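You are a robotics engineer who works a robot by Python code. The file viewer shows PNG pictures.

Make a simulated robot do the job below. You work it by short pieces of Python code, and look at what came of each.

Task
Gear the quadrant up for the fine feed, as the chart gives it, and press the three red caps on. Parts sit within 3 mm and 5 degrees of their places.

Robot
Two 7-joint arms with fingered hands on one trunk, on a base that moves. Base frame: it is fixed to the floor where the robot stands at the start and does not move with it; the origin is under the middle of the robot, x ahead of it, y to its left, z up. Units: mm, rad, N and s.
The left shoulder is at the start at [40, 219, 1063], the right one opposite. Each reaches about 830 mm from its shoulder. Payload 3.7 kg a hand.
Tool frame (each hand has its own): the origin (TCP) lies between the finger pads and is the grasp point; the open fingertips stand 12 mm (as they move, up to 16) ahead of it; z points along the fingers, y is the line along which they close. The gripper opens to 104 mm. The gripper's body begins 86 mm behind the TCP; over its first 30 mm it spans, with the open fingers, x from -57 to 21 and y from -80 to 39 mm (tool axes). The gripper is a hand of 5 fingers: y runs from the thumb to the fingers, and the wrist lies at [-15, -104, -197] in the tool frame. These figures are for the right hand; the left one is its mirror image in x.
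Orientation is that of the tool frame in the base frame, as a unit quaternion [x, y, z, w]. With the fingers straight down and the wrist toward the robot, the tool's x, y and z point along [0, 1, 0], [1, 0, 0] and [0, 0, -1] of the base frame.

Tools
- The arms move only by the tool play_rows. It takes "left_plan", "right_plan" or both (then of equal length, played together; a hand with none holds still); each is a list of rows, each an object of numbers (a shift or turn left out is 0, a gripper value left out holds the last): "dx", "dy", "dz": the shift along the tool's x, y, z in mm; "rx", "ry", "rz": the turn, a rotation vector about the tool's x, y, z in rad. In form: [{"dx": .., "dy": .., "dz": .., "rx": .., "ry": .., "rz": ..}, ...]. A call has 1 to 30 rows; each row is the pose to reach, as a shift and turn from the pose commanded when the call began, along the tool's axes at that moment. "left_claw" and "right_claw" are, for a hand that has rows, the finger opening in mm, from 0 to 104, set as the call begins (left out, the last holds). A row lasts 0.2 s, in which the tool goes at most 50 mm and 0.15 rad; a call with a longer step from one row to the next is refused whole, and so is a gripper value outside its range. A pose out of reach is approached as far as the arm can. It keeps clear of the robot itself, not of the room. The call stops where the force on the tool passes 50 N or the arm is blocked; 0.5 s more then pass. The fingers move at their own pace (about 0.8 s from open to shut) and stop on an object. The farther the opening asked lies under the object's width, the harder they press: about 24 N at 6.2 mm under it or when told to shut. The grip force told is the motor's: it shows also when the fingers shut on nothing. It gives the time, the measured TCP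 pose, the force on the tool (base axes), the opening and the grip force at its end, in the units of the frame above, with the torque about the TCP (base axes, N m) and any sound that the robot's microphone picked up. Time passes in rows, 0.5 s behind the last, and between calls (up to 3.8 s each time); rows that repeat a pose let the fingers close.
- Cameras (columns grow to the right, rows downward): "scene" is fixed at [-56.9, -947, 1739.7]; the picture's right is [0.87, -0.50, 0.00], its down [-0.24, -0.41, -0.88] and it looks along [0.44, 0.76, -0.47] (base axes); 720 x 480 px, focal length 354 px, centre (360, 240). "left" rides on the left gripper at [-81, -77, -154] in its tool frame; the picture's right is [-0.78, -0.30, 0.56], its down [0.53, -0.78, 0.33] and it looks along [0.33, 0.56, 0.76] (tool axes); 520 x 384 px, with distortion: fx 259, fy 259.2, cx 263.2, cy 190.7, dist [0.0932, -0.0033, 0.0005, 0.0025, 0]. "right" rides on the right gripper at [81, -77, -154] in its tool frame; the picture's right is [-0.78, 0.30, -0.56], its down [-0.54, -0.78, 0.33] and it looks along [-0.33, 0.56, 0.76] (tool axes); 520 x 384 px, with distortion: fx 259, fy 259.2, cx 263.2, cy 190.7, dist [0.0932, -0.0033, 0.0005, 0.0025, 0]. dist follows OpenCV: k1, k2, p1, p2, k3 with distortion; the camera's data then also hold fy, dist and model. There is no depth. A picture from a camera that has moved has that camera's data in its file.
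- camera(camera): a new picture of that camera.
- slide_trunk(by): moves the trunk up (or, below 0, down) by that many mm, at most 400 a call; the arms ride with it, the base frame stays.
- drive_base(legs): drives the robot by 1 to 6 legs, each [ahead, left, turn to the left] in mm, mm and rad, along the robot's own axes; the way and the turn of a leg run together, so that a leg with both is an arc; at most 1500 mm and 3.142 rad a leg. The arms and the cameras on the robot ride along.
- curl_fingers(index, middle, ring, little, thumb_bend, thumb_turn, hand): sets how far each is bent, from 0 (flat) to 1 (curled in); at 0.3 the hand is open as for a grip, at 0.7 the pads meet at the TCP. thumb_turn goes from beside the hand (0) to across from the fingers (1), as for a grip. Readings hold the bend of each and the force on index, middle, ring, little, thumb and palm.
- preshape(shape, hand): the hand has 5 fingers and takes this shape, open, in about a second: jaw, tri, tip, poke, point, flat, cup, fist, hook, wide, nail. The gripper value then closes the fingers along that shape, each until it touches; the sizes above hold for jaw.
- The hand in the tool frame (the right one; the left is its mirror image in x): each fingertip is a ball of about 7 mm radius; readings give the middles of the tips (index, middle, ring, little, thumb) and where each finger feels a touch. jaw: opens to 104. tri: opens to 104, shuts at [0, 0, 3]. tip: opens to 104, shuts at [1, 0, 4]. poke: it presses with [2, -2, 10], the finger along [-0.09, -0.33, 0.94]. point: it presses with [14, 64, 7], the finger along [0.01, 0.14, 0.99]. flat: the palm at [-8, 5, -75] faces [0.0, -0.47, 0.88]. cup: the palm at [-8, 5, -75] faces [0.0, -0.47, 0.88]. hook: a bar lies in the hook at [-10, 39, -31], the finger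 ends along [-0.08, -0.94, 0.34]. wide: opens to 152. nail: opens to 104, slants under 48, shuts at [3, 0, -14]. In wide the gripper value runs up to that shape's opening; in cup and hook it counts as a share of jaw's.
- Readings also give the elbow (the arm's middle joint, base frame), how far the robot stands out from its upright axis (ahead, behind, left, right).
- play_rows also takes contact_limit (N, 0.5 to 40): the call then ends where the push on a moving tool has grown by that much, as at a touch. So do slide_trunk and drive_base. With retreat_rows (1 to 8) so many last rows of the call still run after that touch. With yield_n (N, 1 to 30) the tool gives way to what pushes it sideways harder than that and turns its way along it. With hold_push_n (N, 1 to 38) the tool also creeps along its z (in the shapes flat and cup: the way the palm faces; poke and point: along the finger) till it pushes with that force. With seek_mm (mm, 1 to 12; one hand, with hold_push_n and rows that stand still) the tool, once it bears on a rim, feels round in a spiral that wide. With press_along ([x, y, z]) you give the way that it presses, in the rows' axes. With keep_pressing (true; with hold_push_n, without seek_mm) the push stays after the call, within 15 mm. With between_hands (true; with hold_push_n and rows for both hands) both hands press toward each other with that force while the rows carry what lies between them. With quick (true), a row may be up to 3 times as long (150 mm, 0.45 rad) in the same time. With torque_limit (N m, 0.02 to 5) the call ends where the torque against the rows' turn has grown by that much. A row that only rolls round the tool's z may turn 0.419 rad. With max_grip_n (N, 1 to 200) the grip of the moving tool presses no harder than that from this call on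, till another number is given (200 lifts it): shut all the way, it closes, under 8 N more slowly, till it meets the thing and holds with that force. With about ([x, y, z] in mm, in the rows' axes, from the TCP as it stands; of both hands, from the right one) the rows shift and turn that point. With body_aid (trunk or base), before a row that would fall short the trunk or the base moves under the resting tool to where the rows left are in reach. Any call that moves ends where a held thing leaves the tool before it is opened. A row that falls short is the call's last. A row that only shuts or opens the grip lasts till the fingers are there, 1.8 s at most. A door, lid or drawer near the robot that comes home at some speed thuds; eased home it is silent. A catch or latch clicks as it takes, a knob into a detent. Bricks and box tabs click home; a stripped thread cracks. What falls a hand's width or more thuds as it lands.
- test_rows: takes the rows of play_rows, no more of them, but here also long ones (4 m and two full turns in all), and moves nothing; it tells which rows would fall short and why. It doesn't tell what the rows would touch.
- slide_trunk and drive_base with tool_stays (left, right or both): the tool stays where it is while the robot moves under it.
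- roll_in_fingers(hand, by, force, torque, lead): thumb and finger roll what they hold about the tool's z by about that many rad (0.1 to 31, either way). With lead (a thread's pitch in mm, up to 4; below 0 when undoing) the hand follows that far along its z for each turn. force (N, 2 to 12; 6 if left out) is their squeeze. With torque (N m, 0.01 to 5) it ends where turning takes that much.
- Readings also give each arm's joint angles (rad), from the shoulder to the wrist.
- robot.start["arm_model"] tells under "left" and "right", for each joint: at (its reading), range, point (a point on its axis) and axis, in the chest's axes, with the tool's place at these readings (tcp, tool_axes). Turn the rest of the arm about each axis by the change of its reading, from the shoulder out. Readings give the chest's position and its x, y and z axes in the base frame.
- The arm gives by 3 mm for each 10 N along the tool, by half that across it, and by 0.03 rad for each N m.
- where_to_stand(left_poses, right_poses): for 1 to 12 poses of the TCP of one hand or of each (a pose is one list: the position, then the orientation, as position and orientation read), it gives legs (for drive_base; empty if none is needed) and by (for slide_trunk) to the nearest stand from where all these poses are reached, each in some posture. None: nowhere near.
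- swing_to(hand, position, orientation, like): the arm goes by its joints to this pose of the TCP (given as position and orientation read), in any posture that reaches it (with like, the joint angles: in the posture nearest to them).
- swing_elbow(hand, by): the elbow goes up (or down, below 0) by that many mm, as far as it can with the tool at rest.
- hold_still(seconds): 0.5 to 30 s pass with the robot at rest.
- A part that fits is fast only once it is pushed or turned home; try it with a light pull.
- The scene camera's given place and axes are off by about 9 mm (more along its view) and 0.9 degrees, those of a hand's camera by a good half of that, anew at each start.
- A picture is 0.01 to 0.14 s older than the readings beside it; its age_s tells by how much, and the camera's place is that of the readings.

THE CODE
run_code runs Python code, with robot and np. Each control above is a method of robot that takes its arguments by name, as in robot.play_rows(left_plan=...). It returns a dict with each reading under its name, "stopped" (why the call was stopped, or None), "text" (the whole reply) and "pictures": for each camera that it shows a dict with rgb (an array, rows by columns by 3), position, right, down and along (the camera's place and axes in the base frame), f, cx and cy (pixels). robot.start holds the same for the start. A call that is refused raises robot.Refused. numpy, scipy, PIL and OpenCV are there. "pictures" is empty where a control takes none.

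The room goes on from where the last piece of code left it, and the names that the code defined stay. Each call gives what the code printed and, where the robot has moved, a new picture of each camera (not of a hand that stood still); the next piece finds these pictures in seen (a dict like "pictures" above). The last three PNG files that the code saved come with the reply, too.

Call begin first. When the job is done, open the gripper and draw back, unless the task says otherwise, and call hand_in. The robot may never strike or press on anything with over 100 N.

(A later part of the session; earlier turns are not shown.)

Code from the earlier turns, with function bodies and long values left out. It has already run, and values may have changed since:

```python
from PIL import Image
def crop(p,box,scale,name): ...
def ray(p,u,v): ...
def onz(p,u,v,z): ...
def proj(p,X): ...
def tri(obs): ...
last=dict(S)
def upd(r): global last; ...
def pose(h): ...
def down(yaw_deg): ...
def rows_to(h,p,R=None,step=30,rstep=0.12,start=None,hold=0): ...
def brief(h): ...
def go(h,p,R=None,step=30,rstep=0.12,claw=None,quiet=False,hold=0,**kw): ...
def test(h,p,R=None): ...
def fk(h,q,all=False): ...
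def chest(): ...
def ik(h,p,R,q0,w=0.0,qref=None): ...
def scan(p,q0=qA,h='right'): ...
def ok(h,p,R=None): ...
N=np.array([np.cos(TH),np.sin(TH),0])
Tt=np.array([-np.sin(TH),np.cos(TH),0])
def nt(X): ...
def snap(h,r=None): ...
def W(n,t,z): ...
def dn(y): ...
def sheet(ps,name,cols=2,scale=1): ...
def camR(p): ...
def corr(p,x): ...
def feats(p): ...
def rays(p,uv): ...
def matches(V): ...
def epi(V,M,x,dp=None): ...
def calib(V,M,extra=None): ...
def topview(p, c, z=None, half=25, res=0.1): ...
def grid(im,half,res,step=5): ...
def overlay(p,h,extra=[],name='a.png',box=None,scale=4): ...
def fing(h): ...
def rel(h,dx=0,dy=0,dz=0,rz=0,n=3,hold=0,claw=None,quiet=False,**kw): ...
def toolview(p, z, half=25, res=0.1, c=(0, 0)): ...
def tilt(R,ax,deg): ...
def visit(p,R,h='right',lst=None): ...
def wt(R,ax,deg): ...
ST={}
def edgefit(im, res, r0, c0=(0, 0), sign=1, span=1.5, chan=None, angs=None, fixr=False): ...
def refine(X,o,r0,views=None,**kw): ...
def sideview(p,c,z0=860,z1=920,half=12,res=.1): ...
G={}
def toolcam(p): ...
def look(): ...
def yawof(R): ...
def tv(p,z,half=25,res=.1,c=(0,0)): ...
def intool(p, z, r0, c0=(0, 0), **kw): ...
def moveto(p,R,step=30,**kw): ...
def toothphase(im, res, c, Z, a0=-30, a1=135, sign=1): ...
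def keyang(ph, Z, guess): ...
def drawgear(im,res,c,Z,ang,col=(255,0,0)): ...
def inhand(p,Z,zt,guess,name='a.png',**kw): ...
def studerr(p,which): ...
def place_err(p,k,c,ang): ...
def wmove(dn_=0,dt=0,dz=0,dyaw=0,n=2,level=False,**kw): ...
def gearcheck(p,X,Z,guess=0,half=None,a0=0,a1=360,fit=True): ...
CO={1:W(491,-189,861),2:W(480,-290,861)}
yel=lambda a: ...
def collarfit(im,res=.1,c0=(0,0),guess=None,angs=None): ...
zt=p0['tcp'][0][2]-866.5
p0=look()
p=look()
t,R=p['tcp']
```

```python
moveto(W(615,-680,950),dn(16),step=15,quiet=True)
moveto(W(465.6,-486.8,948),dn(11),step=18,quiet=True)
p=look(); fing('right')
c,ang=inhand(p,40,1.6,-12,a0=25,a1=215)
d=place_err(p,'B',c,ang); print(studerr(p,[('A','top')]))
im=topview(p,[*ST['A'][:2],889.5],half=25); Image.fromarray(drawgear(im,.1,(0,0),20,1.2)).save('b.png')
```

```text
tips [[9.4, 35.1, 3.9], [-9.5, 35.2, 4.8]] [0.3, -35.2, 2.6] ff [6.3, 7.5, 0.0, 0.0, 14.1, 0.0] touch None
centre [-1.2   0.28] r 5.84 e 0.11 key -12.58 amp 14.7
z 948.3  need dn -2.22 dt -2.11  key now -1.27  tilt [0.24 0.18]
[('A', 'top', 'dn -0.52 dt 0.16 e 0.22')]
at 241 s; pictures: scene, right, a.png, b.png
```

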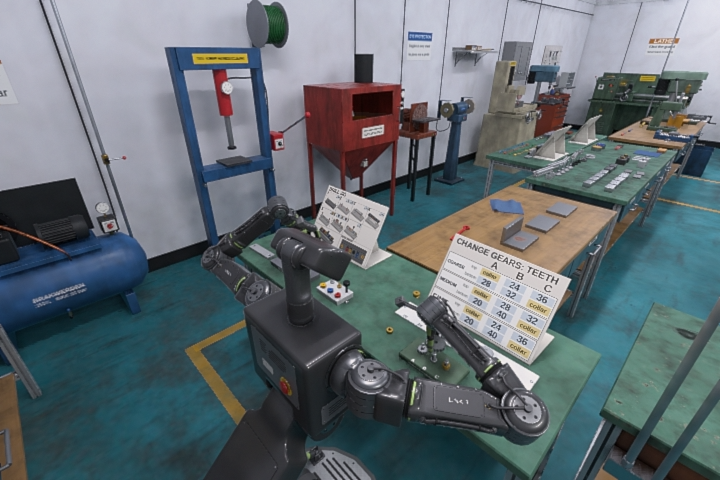

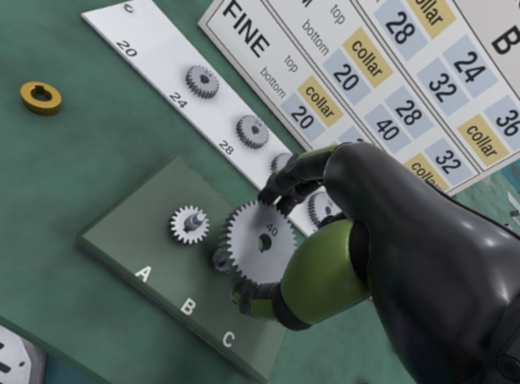

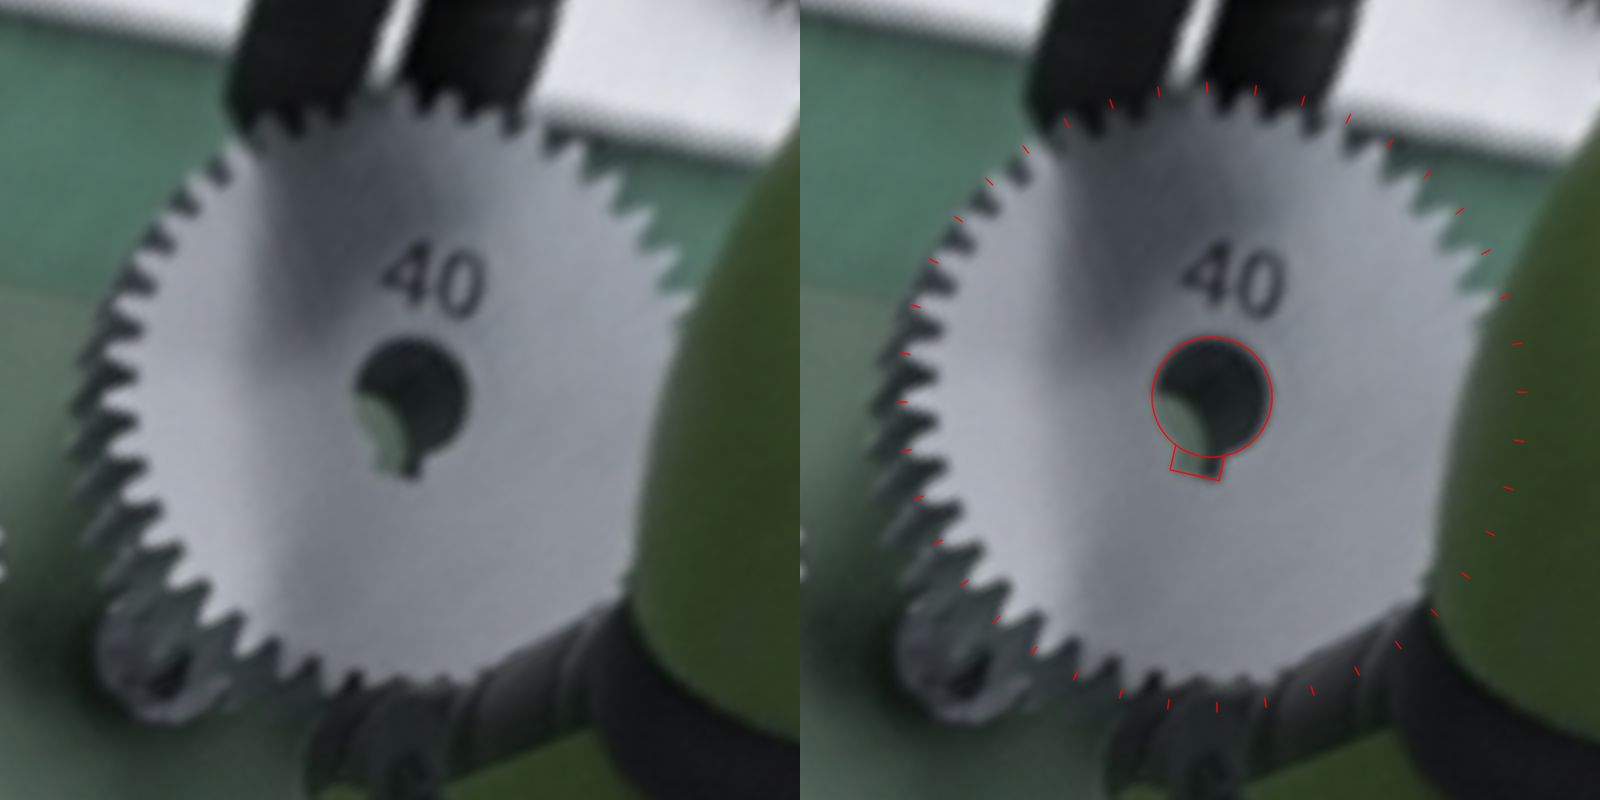

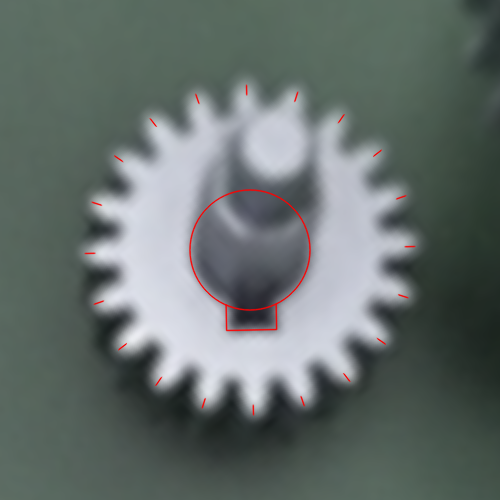

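```python
wmove(d[0]-0.4,d[1],931-p['tcp'][0][2],0,n=4,level=True,quiet=True)
p=look(); d=place_err(p,'B',c,ang); print(studerr(p,[('A','top')]))
```

```text
z 931.2  need dn 0.96 dt -0.22  key now -1.70  tilt [-0.19 -0.32]
[('A', 'top', 'dn -0.85 dt 0.78 e 0.15')]
at 243 s; pictures: scene, right
```

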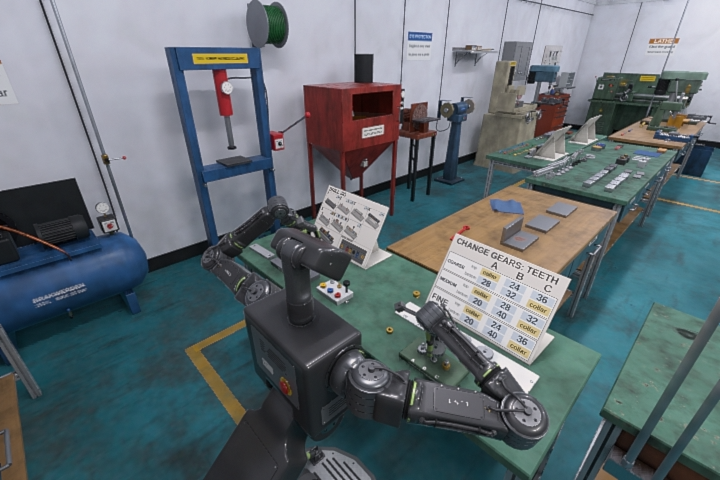

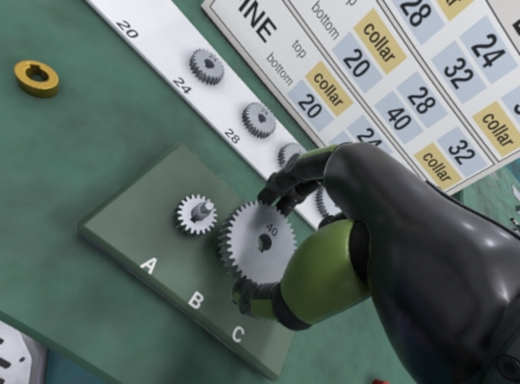

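```python
wmove(0.3,0.4,-11,0.3,n=6,contact_limit=3)
p=look(); place_err(p,'B',c,ang)
if not last['stopped']:
    wmove(0,0,-32,n=30,contact_limit=3.5)
    p=look(); place_err(p,'B',c,ang)
Image.fromarray(tv(p,1.6,45,c=(15,0))).save('a.png')
```

```text
right pos [ 571.8 -354.4  921.2] yaw 25.9 z [-0.001 -0.006 -1.   ] F [0.3, 0.5, -2.0] T [-0.02, 0.0, 0.02] gap 54.5 grip 13.3 stopped: None
 tips [[9.4, 35.1, 3.9], [-9.5, 35.2, 4.8]] [0.3, -35.2, 2.6] ff [6.3, 7.4, 0.0, 0.1, 14.1, 0.0] touch [[8.8, 30.6, 4.8], [-9.7, 31.3, 3.2], None, None, [0.0, -31.2, 3.6]]
z 920.9  need dn 1.00 dt 0.26  key now -1.30  tilt [-0.2  -0.39]
right pos [ 571.7 -354.7  892.8] yaw 25.9 z [-0.001 -0.006 -1.   ] F [0.4, 0.2, -1.9] T [-0.02, 0.01, 0.01] gap 54.7 grip 14.1 stopped: stopped in row 30 (right hand): the force on the tool changed by as much as was asked; the commanded pose now lies on the row's line, as far along as the tool got
 tips [[9.4, 35.1, 3.9], [-9.5, 35.2, 4.8]] [0.3, -35.2, 2.6] ff [7.2, 8.5, 0.0, 0.0, 14.8, 0.1] touch [[7.5, 31.7, 4.4], [-8.1, 30.8, 4.0], None, None, [-0.1, -31.0, 2.9]]
z 892.1  need dn 0.91 dt 0.13  key now -1.30  tilt [-0.15 -0.34]
at 251 s; pictures: scene, right, a.png
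```

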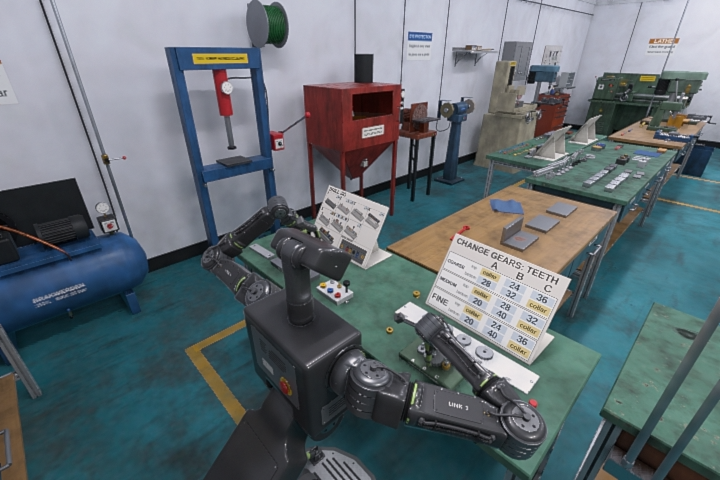

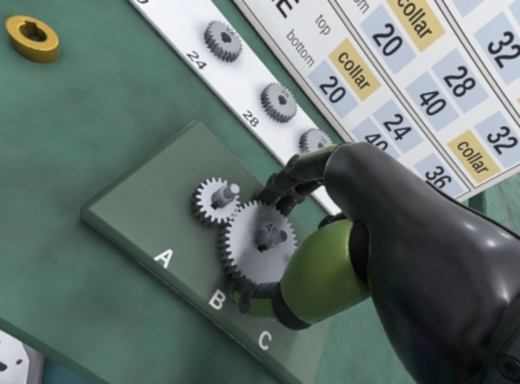

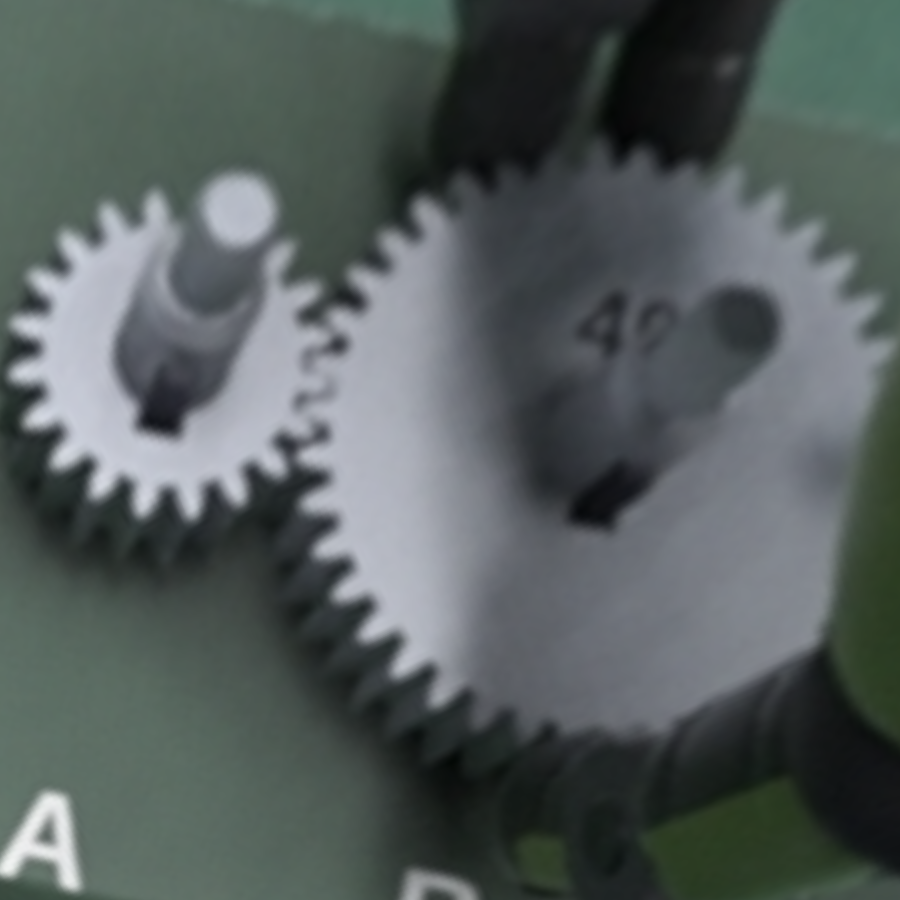

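```python
rel('right',n=3,claw=76,quiet=True)
wmove(0,0,55,n=5,quiet=True)
moveto(CO[2]+[0,0,85],dn(-18),quiet=True,claw=38)
moveto(CO[2]+[0,0,22],dn(-18),step=12)
p=look(); t,R=p['tcp']; zt=t[2]-861; print(nt(t),yawof(R),last['right_joint angles'],nt(np.array(last['right_elbow'])))
im=tv(p,zt); cc,r,a,w=collarfit(im,guess=-106); print(cc,r,a,w)
sheet([grid(im,25,.1),drawgear(im,.1,cc,0,a)],'a.png')
```

```text
right pos [ 543.1 -159.3  883.4] yaw -3.6 z [ 0.004  0.001 -1.   ] F [0.1, -0.2, -0.9] T [0.01, 0.01, -0.02] gap 37.2 grip 0.1 stopped: None
[ 484.9 -290.6  883.2] -18.30831556172447 [1.787, 0.119, -1.74, 1.995, 1.171, -1.719, 2.166] [ 434.5 -555.2 1141.6]
[ 0.62372323 -3.22006871] 5.9540054235909485 -107.0 41.0
at 259 s; pictures: scene, right, a.png
```

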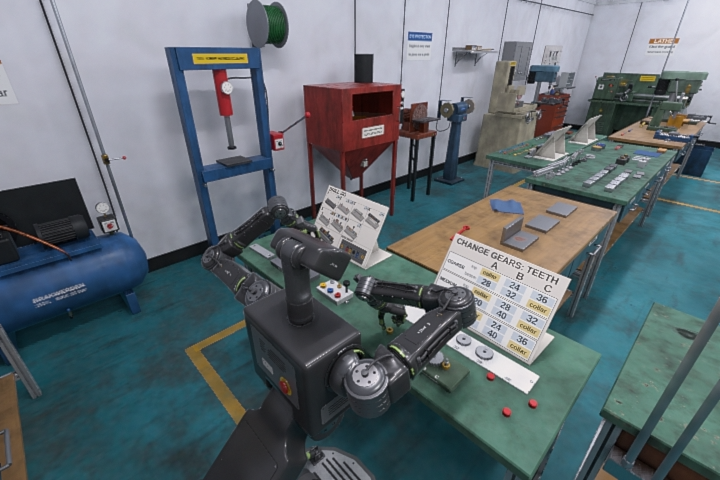

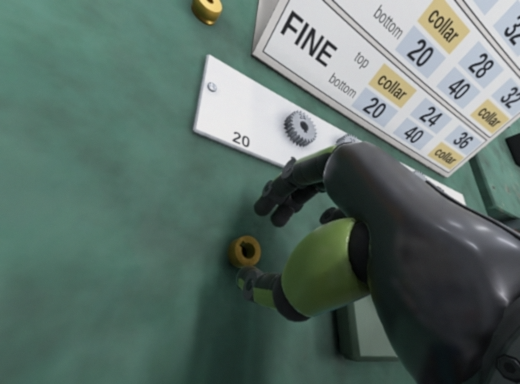

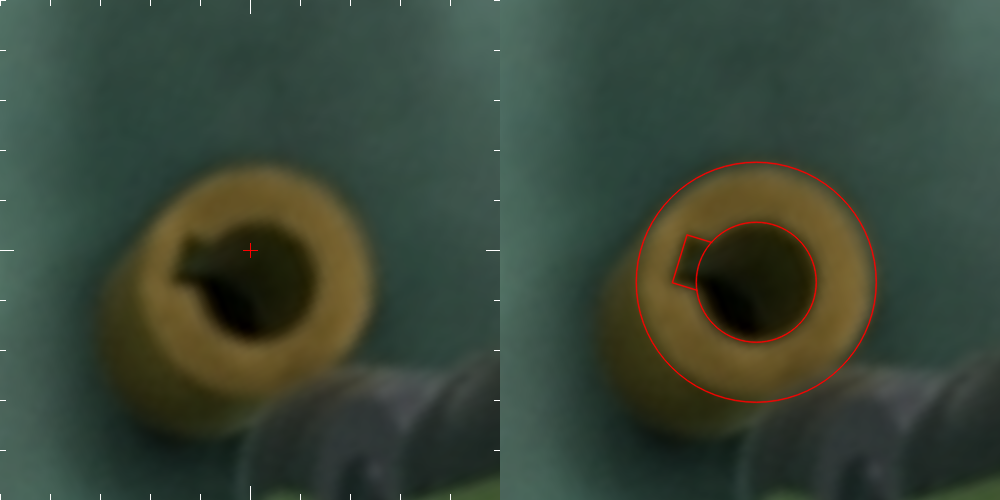

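```python
def grab_collar(cc,guess):
    rel('right',dx=-cc[0],dy=cc[1]-1,dz=0,n=1,quiet=True)
    rel('right',dz=14,n=4,quiet=True)
    rel('right',dz=14,n=14,contact_limit=2.0)
    p=look(); t,R=p['tcp']; print(nt(t),yawof(R))
    im=tv(p,1.4); cc,r,a,w=collarfit(im,guess=guess); print(cc,r,a,w)
    ims=[drawgear(im,.1,cc,0,a)]
    assert t[2]<864.5 and abs(cc[0])<3 and abs(cc[1]-1)<3
    if abs(cc[0])>0.9 or abs(cc[1]-1)>1.5:
        rel('right',dx=-cc[0],dy=cc[1]-1,n=1,quiet=True)
    rel('right',n=3,claw=23,quiet=True)
    rel('right',n=3,claw=16)
    rel('right',dz=-15,n=4,hold=2)
    p=look(); t,R=p['tcp']; print(nt(t),yawof(R))
    im=tv(p,1.4); cc,r,a,w=collarfit(im,guess=guess); print(cc,r,a,w)
    sheet(ims+[im,drawgear(im,.1,cc,0,a)],'a.png',3)
    return cc,a
cc,a=grab_collar(cc,-106)
```

```text
right pos [ 538.6 -158.5  862.6] yaw -3.6 z [ 0.004  0.001 -1.   ] F [-0.1, -0.6, 0.0] T [0.01, -0.01, 0.01] gap 37.5 grip 0.1 stopped: stopped in row 8 (right hand): the force on the tool changed by as much as was asked; the commanded pose now lies on the row's line, as far along as the tool got
 tips [[8.8, 26.2, 4.0], [-9.3, 26.1, 4.3]] [0.0, -26.3, 2.5] ff [0.1, 0.0, 0.0, 0.0, 0.1, 0.0] touch None
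[ 481.1 -289.6  862.3] -18.307774227881033
[-0.02294149  0.86434521] 5.86435532099633 -105.5 40.0
right pos [ 537.9 -160.   863.2] yaw -3.6 z [ 0.004  0.001 -1.   ] F [-0.1, 0.8, 0.5] T [0.0, -0.01, 0.01] gap 17.6 grip 7.9 stopped: None
 tips [[8.5, 17.0, 4.0], [-9.4, 15.9, 4.1]] [0.3, -13.9, 3.2] ff [3.7, 5.1, 0.1, 0.0, 7.7, 0.0] touch [[5.0, 12.9, 4.1], [-6.8, 11.7, 3.8], None, None, [0.2, -9.1, 2.3]]
right pos [ 538.5 -159.   876.2] yaw -3.6 z [ 0.004  0.001 -1.   ] F [0.2, 0.2, -0.8] T [0.01, 0.03, 0.01] gap 17.8 grip 8.6 stopped: None
 tips [[8.3, 16.6, 3.8], [-9.4, 15.9, 4.1]] [0.8, -14.6, 1.6] ff [5.4, 6.3, 0.1, 0.1, 9.7, 0.1] touch [[5.4, 12.7, 4.0], [-5.8, 11.4, 3.9], None, None, [0.2, -9.1, 1.7]]
[ 481.1 -289.1  876.7] -18.234462830469106
[0.22732366 2.60869208] 5.927686169406228 -108.0 39.0
at 268 s; pictures: scene, right, a.png
```

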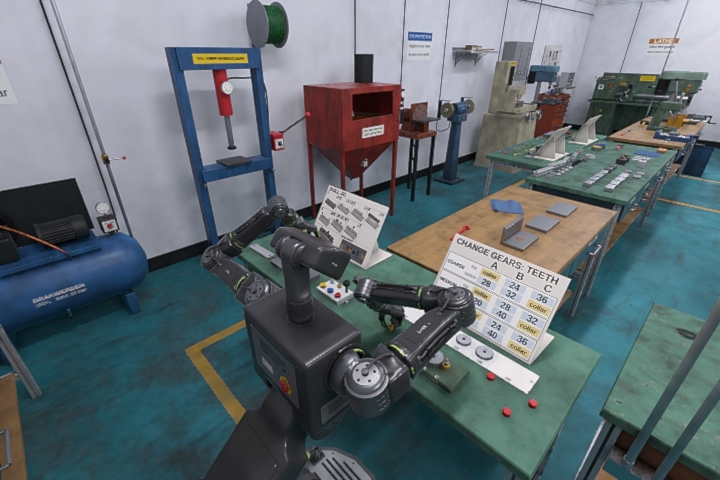

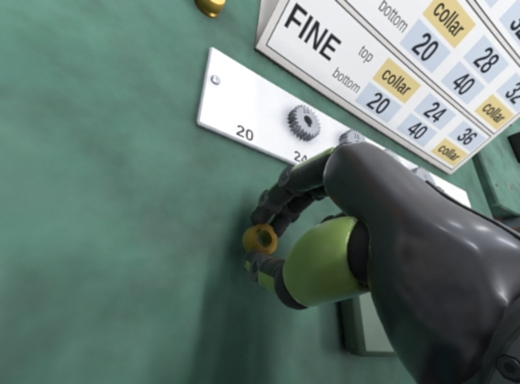

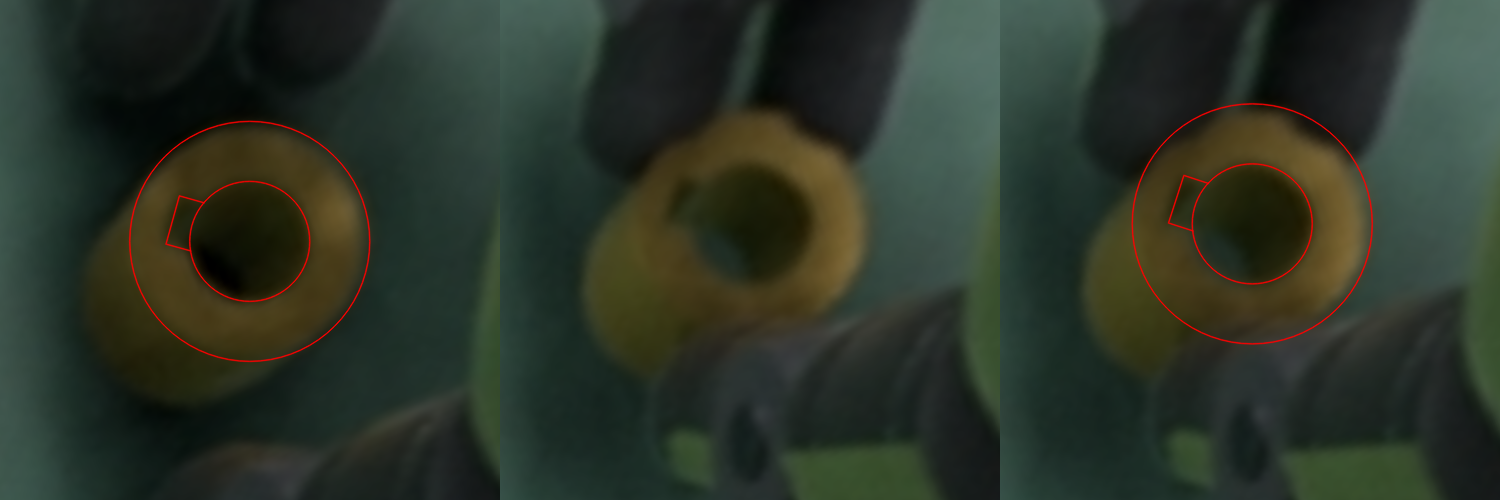

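```python
moveto(W(495,-275,885),dn(45),quiet=True)
moveto(W(500,-270,872),dn(108),quiet=True)
wmove(0,0,-14,n=14,contact_limit=2.0)
t,R=look()['tcp']; CO[2]=t+R.apply([-cc[0],cc[1],0]); CO[2][2]=861
rel('right',n=3,claw=38,quiet=True)
wmove(0,0,30,n=3,quiet=True)
moveto(CO[2]+[0,0,30],dn(60),quiet=True)
moveto(CO[2]+[0,0,60]-70*Tt+20*N,dn(20),quiet=True)
p=look(); im=topview(p,CO[2]); cc,r,a,w=collarfit(im,guess=0); print(cc,r,a,w); ims=[drawgear(im,.1,cc,0,a)]
CO[2]=CO[2]-cc[0]*Tt+cc[1]*N; a2=a
moveto(CO[2]+[0,0,50],dn(a2+14),quiet=True)
moveto(CO[2]+[0,0,22],dn(a2+14),step=12)
p=look(); t,R=p['tcp']; zt=t[2]-861; print(nt(t),yawof(R))
im=tv(p,zt); cc,r,a,w=collarfit(im,guess=-14); print(cc,r,a,w)
sheet(ims+[drawgear(im,.1,cc,0,a2-yawof(R))],'a.png')
```

```text
right pos [ 550.7 -135.4  862.6] yaw 122.2 z [-0.004 -0.001 -1.   ] F [0.8, 0.3, 0.4] T [0.0, -0.01, 0.05] gap 18.0 grip 6.1 stopped: stopped in row 13 (right hand): the force on the tool changed by as much as was asked; the commanded pose now lies on the row's line, as far along as the tool got
 tips [[8.8, 16.0, 3.2], [-8.0, 15.6, 3.8]] [-0.5, -14.7, 3.5] ff [2.6, 4.2, 0.0, 0.1, 5.9, 0.0] touch [[5.9, 11.8, 2.9], [-5.6, 10.8, 3.6], None, None, [0.4, -9.4, 2.5]]
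[ 1.09507234 -0.77923818] 6.083437618852279 1.0 45.0
right pos [ 550.3 -133.6  882.6] yaw 29.1 z [-0.002  0.001 -1.   ] F [-0.7, 0.5, -0.2] T [-0.02, -0.01, 0.01] gap 39.7 grip 0.2 stopped: None
[ 498.2 -268.1  882.4] 14.460059861447322
[-0.08121587 -0.91471803] 5.964946202562569 -15.5 36.0
at 286 s; pictures: scene, right, a.png
```

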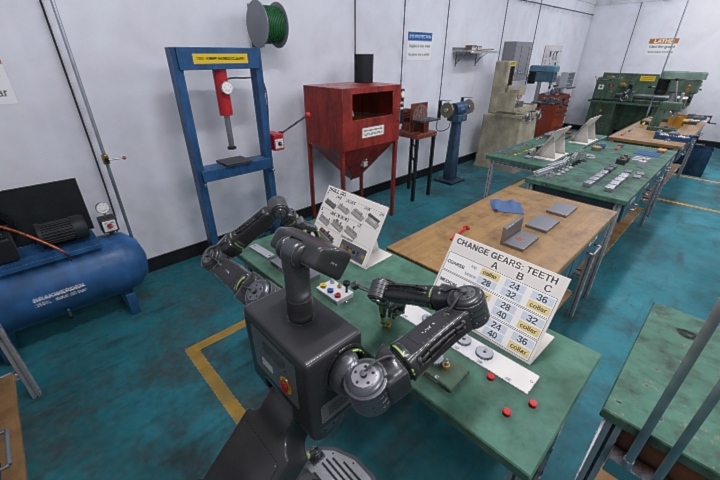

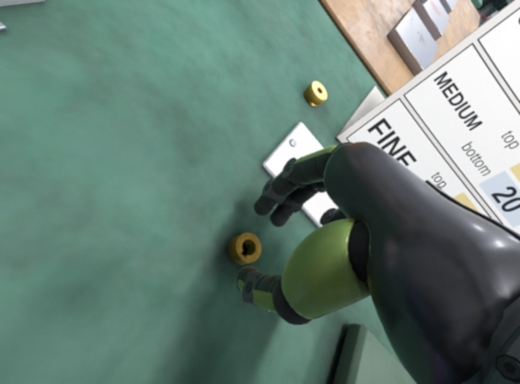

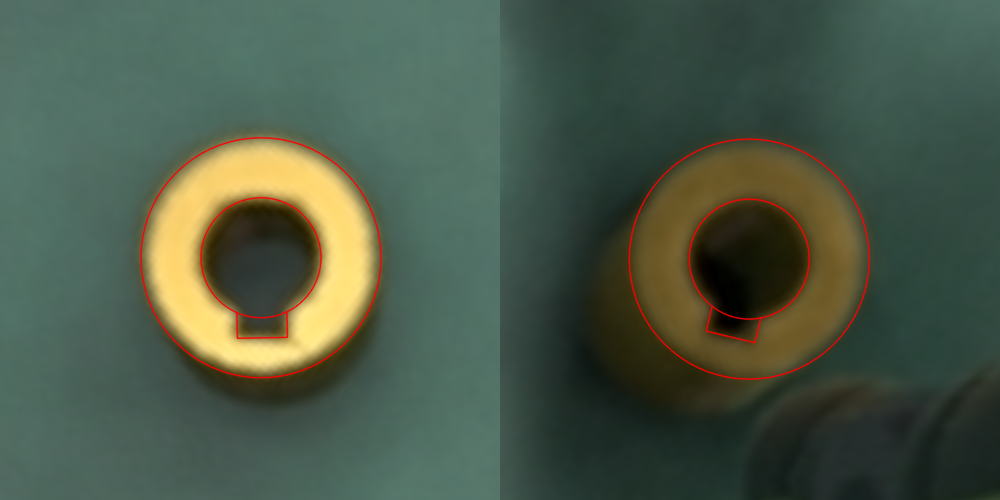

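```python
cc,a=grab_collar(cc,-14)
wmove(0,0,40,n=3,quiet=True)
moveto(W(598,-275,915),dn(15),step=20,quiet=True)
p=look(); t,R=p['tcp']; print(nt(t),yawof(R)); fing('right')
im=tv(p,1.4,half=16,res=.05)
sheet([im,drawgear(im,.05,cc,0,-14)],'b.png',2)
```

```text
right pos [ 547.2 -133.8  861.4] yaw 29.1 z [-0.002  0.001 -1.   ] F [-1.2, 0.1, 1.2] T [0.03, 0.04, 0.03] gap 39.7 grip 0.0 stopped: stopped in row 10 (right hand): the force on the tool changed by as much as was asked; the commanded pose now lies on the row's line, as far along as the tool got
 tips [[9.0, 25.6, 2.6], [-7.7, 25.7, 4.0]] [0.0, -27.3, 2.6] ff [0.0, 0.2, 0.0, 0.0, 0.1, 0.0] touch None
[ 495.5 -267.4  861.6] 14.482129874450527
[0.56525362 1.58228068] 5.958841467059919 -15.0 35.0
right pos [ 547.3 -133.7  861.8] yaw 29.1 z [-0.002  0.001 -1.   ] F [-0.3, -0.9, 1.0] T [0.0, -0.02, 0.02] gap 18.9 grip 8.2 stopped: None
 tips [[8.2, 15.0, 3.3], [-9.6, 14.5, 3.6]] [0.8, -16.5, 2.1] ff [3.3, 5.0, 0.0, 0.0, 7.4, 0.0] touch [[5.6, 10.8, 3.0], [-7.5, 9.5, 2.5], None, None, [-0.1, -11.6, 1.8]]
right pos [ 547.5 -134.9  877.6] yaw 29.1 z [-0.002  0.001 -1.   ] F [-0.1, -0.2, 0.3] T [0.01, -0.02, 0.0] gap 18.6 grip 8.2 stopped: None
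 tips [[8.2, 15.0, 3.3], [-8.2, 14.1, 3.6]] [-0.4, -17.0, 3.1] ff [2.0, 4.0, 0.0, 0.0, 5.4, 0.0] touch [[4.2, 10.9, 3.3], [-6.7, 10.3, 4.3], None, None, [-0.1, -11.1, 2.8]]
[ 496.1 -269.   877. ] 14.477887849499343
[0.07464997 0.13508627] 5.890392929049085 -16.0 43.0
[ 599.  -275.2  914.2] 15.009188495382388
 tips [[9.1, 15.3, 2.5], [-8.2, 14.1, 3.6]] [0.0, -17.3, 2.6] ff [2.2, 4.0, 0.1, 0.1, 5.6, 0.0] touch None
at 297 s; pictures: scene, right, a.png, b.png
```

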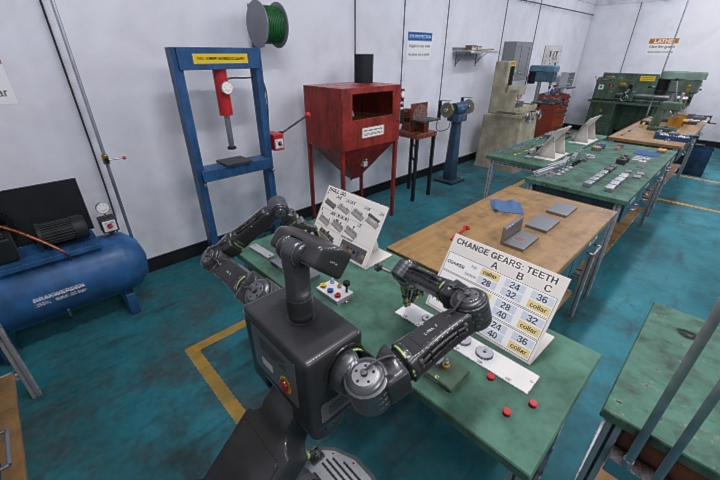

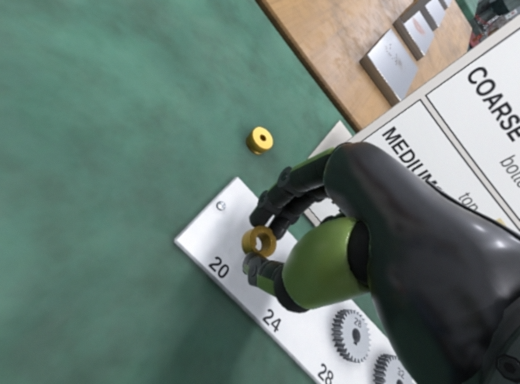

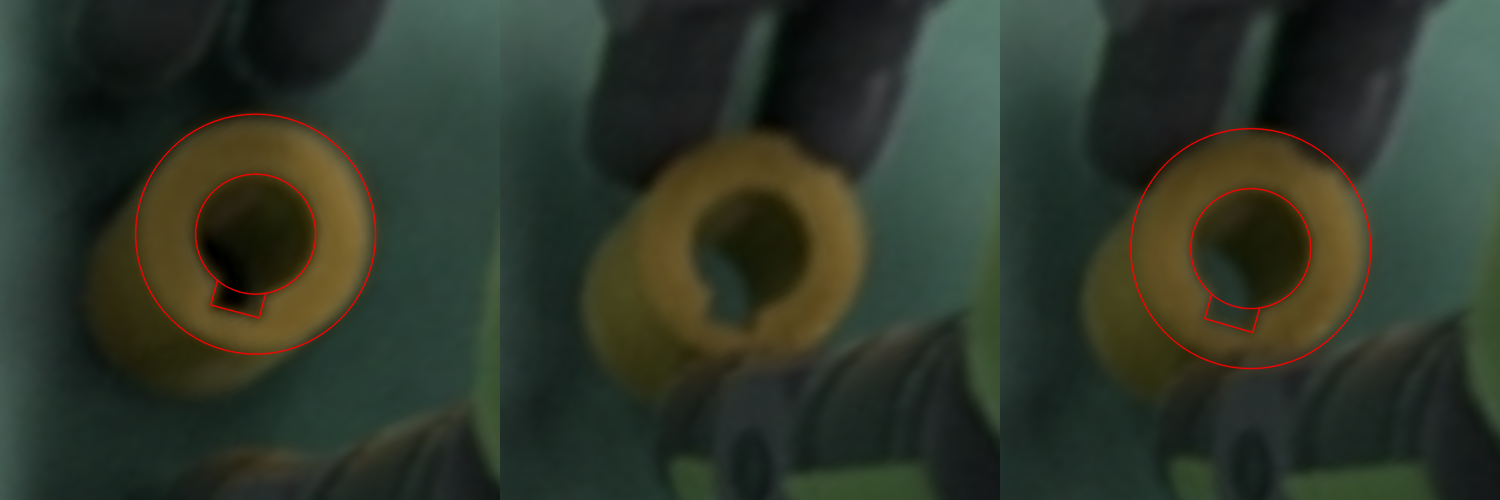

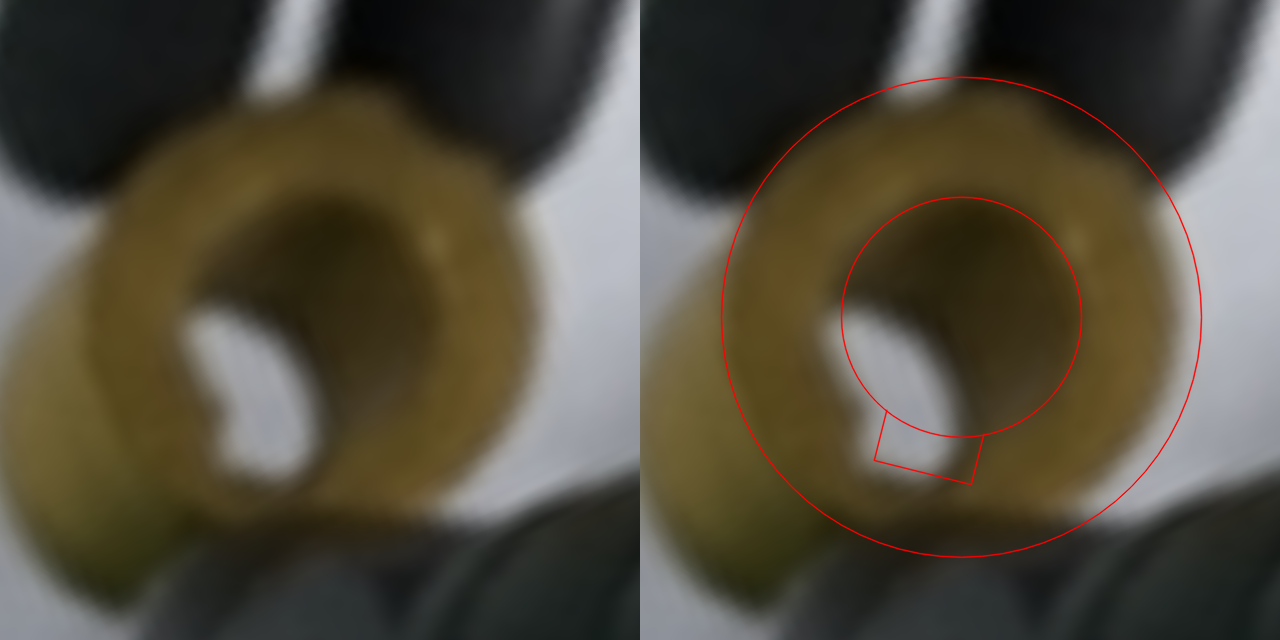

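```python
c=np.array([0.5,0.1]); ang=-15
moveto(W(590,-290,950),dn(14.5),step=20,quiet=True)
R=dn(14.5); tgt=ST['A']-R.apply([c[0],c[1],0]); tgt[2]=950
moveto(tgt,R,step=25,quiet=True)
p=look(); d=place_err(p,'A',c,ang)
wmove(d[0]-0.5,d[1],931-p['tcp'][0][2],-0.5-(yawof(p['tcp'][1])+ang),n=4,level=True)
p=look(); d=place_err(p,'A',c,ang); print(studerr(p,[('C','top')]))
im=tv(p,1.4,20); cc,r,a,w=collarfit(im,guess=-15); print(cc,r,a,w)
sheet([drawgear(topview(p,[*ST['A'][:2],889.5],half=20),.1,(0,0),20,1.2),grid(topview(p,ST['C'],half=20),20,.1),drawgear(im,.1,(-c[0],c[1]),0,ang)],'a.png',3)
```

```text
z 948.4  need dn 1.47 dt -1.08  key now -0.36  tilt [0.32 0.2 ]
right pos [ 562.7 -312.2  931.1] yaw 28.7 z [-0.001 -0.006 -1.   ] F [0.9, -0.4, -1.2] T [-0.03, -0.01, 0.03] gap 19.1 grip 7.5 stopped: None
 tips [[8.6, 14.6, 2.9], [-8.2, 14.1, 3.6]] [-0.3, -17.0, 2.8] ff [2.7, 3.9, 0.0, 0.1, 5.7, 0.1] touch [[4.8, 11.3, 2.4], [-6.5, 9.6, 3.1], None, None, [-0.6, -10.6, 3.4]]
z 931.2  need dn 0.36 dt 0.21  key now -0.95  tilt [-0.19 -0.33]
[('C', 'top', 'dn -1.43 dt 1.05 e 0.13')]
[-0.18084849 -0.00252534] 6.08522224501407 -15.5 46.0
at 301 s; pictures: scene, right, a.png
```

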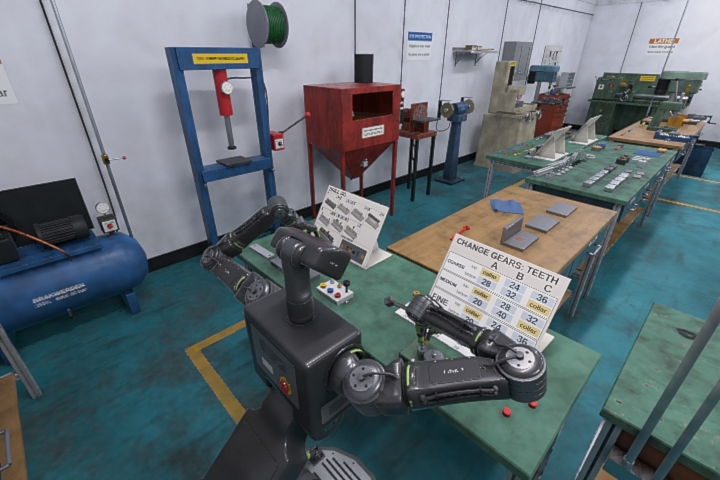

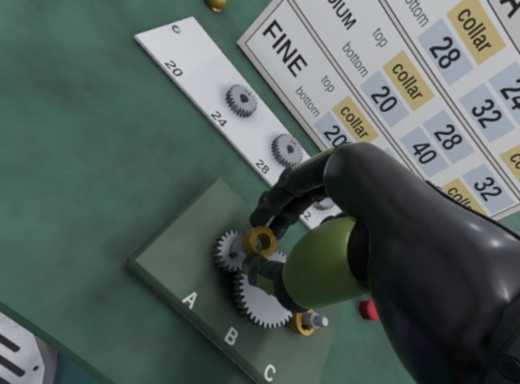

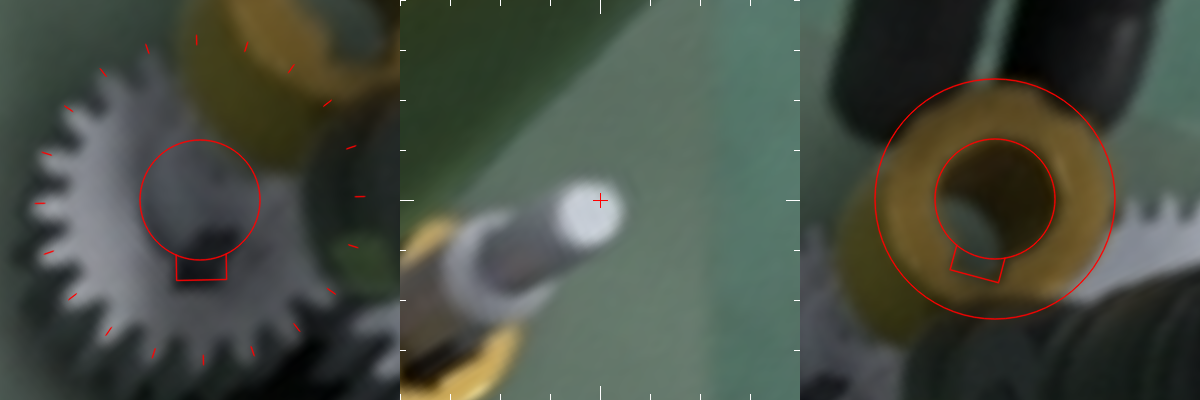

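```python
wmove(-0.3,0.5,-11,0.8,n=6,contact_limit=3)
p=look(); place_err(p,'A',c,ang)
if not last['stopped']:
    wmove(0,0,-21,n=21,contact_limit=3)
    p=look(); place_err(p,'A',c,ang)
im=tv(p,1.4,20); sheet([im,drawgear(im,.1,(-c[0],c[1]),0,ang)],'a.png',2,1.5)
```

```text
right pos [ 562.3 -311.2  920.4] yaw 29.6 z [ 0.004 -0.005 -1.   ] F [-0.2, -0.4, -0.4] T [0.02, 0.03, -0.02] gap 19.1 grip 7.3 stopped: None
 tips [[8.6, 14.6, 2.9], [-8.2, 14.1, 3.6]] [-0.3, -17.0, 2.8] ff [2.7, 3.8, 0.0, 0.1, 5.5, 0.1] touch [[5.4, 11.0, 3.0], [-6.6, 9.9, 2.6], None, None, [-0.4, -10.8, 2.8]]
z 920.1  need dn 0.30 dt -0.77  key now 0.06  tilt [ 0.11 -0.32]
right pos [ 562.2 -312.6  904. ] yaw 29.8 z [ 0.004 -0.005 -1.   ] F [-0.8, 0.3, 1.5] T [0.0, -0.01, 0.02] gap 17.3 grip 8.5 stopped: stopped in row 19 (right hand): the force on the tool changed by as much as was asked; the commanded pose now lies on the row's line, as far along as the tool got
 tips [[8.0, 15.2, 3.2], [-8.2, 14.1, 3.6]] [-0.3, -17.0, 2.8] ff [2.9, 4.0, 0.0, 0.0, 6.5, 0.0] touch [[5.9, 10.7, 3.0], [-6.5, 10.6, 3.6], None, None, [0.1, -11.8, 3.0]]
z 903.5  need dn 0.51 dt 0.67  key now 0.17  tilt [ 0.13 -0.29]
at 307 s; pictures: scene, right, a.png
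```

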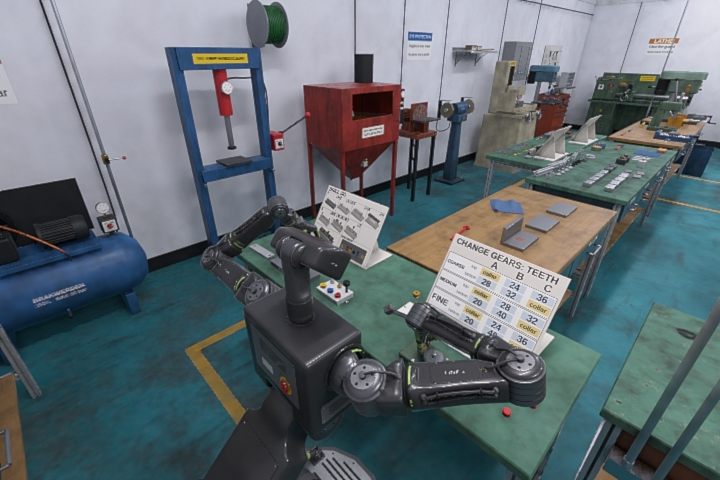

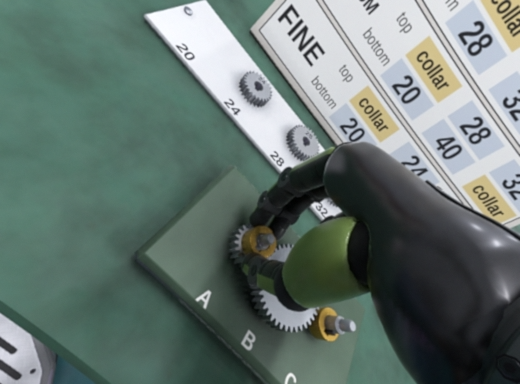

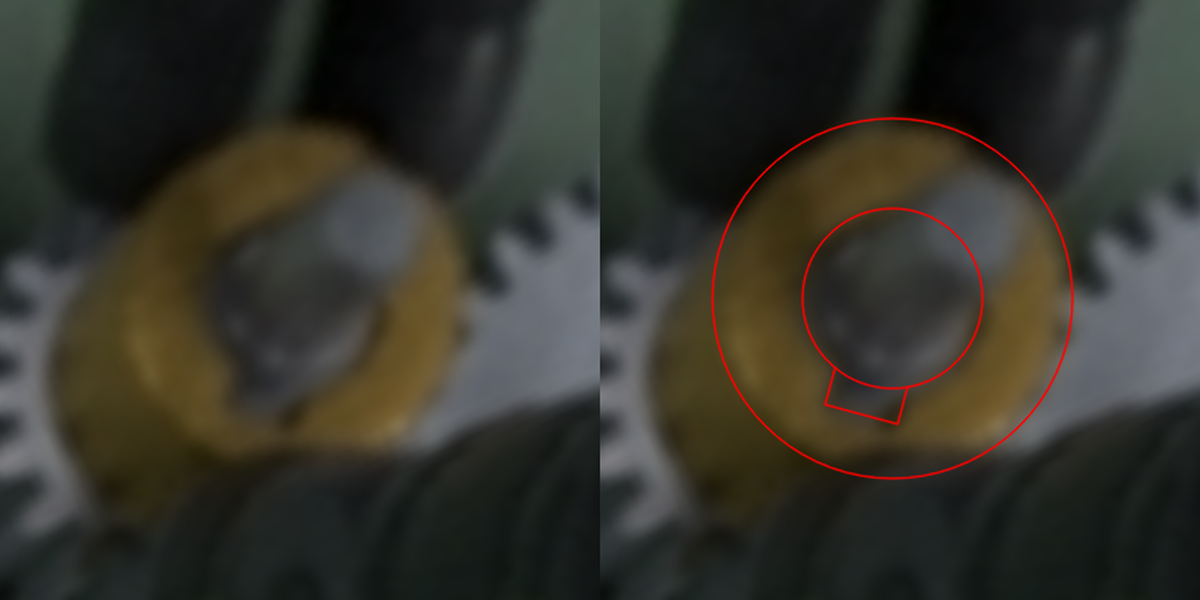

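```python
rel('right',n=3,claw=36,quiet=True)
wmove(0,0,45,n=5,quiet=True)
moveto(W(500,-510,955),dn(20),quiet=True,claw=51); p=look()
ims=[drawgear(topview(p,[*ST['A'][:2],901.5],half=30),.1,(0,0),0,-0.5)]
moveto(W(626.3,-347.2,945),dn(25),quiet=True)
moveto(W(626.3,-347.2,888),dn(25),step=12)
p=look(); t,R=p['tcp']; print(nt(t),yawof(R),R.inv().apply(G[24]-t))
zt=t[2]-866.5
c,r,e=intool(p,zt,6,sign=-1,span=3);print(c,r,e)
sheet(ims+[grid(tv(p,zt,30),30,.1)],'a.png')
```

```text
right pos [ 693.7 -176.2  886.5] yaw 39.6 z [-0.     0.004 -1.   ] F [0.5, 0.3, -0.6] T [-0.01, 0.01, 0.01] gap 49.3 grip 0.1 stopped: None
[ 627.3 -346.1  886.4] 25.035107171349406 [-0.62680561 -1.43421963 19.9205477 ]
[-0.32570768 -2.00894527] 5.916378894603949 0.1404543777289211
at 315 s; pictures: scene, right, a.png
```

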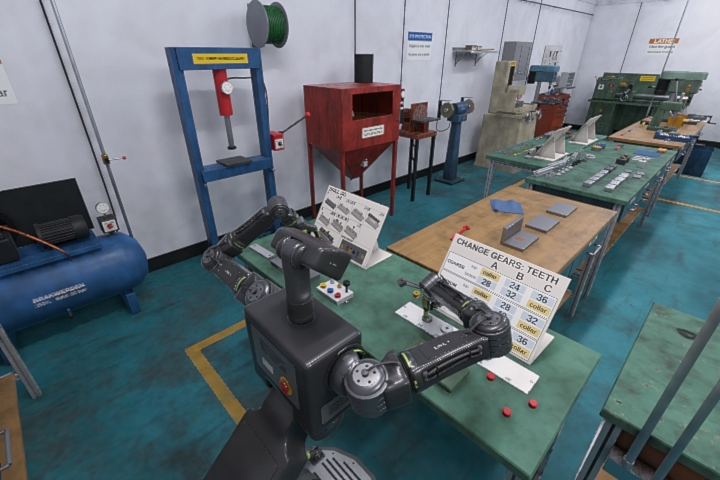

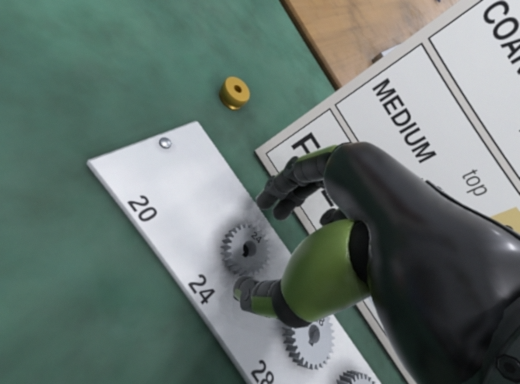

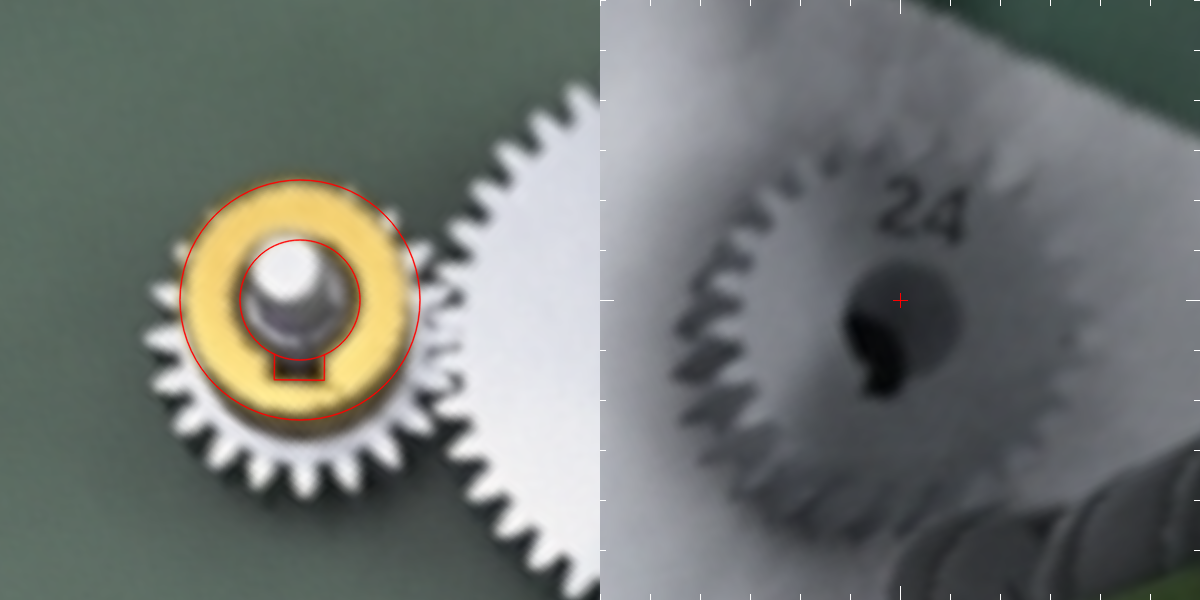

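```python
rel('right',dx=c[0],dy=c[1]-0.5,dz=12,n=4,quiet=True)
r=rel('right',dz=9,n=10,contact_limit=1.8)
rel('right',dz=-0.7,n=1,quiet=True)
p=look(); t,R=p['tcp']; print(nt(t),yawof(R)); zt=t[2]-866.5
print(intool(p,zt,6,sign=-1,span=3))
assert t[2]<870
rel('right',n=3,claw=38)
rel('right',n=3,claw=30)
p0=look()
rel('right',dz=-10,n=5,hold=3)
p=look(); t,R=p['tcp']; print(nt(t),yawof(R),last.get('right_mean force'))
print(intool(p0,zt,6,sign=-1,span=2),intool(p,zt,6,sign=-1,span=2))
sheet([grid(tv(q,zt,30),30,.1) for q in (p0,p)],'a.png')
```

```text
right pos [ 692.9 -177.4  868.9] yaw 39.6 z [-0.     0.004 -1.   ] F [0.2, 0.7, -0.2] T [0.02, 0.02, 0.02] gap 50.4 grip 0.1 stopped: stopped in row 10 (right hand): the force on the tool changed by as much as was asked; the commanded pose now lies on the row's line, as far along as the tool got
 tips [[8.0, 32.4, 3.3], [-8.9, 32.4, 3.8]] [-0.2, -33.0, 2.8] ff [0.0, 0.3, 0.0, 0.0, 0.3, 0.1] touch None
[ 625.6 -346.7  868.6] 25.000427258281178
(array([-0.38719182,  1.1120464 ]), np.float64(5.918458332589286), np.float64(0.1226098957290116))
right pos [ 693.1 -177.2  869.1] yaw 39.6 z [-0.     0.004 -1.   ] F [0.4, -0.8, -0.3] T [0.02, 0.01, -0.03] gap 34.2 grip 3.0 stopped: None
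 tips [[9.5, 23.9, 3.8], [-8.0, 23.6, 3.8]] [0.3, -23.3, 2.3] ff [3.4, 3.9, 0.0, 0.1, 5.9, 0.0] touch [[6.3, 20.0, 4.8], [-7.4, 20.0, 3.9], None, None, [0.1, -18.4, 2.7]]
right pos [ 691.7 -180.   868.9] yaw 39.6 z [-0.     0.004 -1.   ] F [-0.8, -0.2, 0.3] T [0.02, 0.01, 0.02] gap 32.6 grip 12.5 stopped: None
 tips [[9.0, 23.2, 4.0], [-8.0, 23.6, 3.8]] [1.2, -23.2, 3.3] ff [6.3, 7.1, 0.1, 0.1, 11.7, 0.0] touch [[5.8, 19.1, 4.8], [-7.5, 20.4, 3.5], None, None, [0.0, -17.8, 3.0]]
right pos [ 693.6 -179.1  877.6] yaw 39.6 z [-0.     0.004 -1.   ] F [-0.1, -0.5, -1.3] T [0.02, 0.02, -0.01] gap 32.0 grip 7.7 stopped: None
 tips [[9.0, 22.0, 4.0], [-8.0, 23.6, 3.8]] [1.9, -24.7, 3.0] ff [3.9, 4.3, 0.0, 0.0, 7.2, 0.1] touch [[6.0, 19.6, 3.6], [-7.2, 19.4, 4.2], None, None, [0.6, -18.8, 3.3]]
[ 625.9 -347.8  878. ] 24.992844940975857 [0.15, -0.34, -0.72]
(array([-1.34008992,  0.90748285]), np.float64(5.907438360927551), np.float64(0.11386617748933281)) (array([-1.13406288,  0.22756368]), np.float64(5.949493587275552), np.float64(0.131612183418218))
at 324 s; pictures: scene, right, a.png
```

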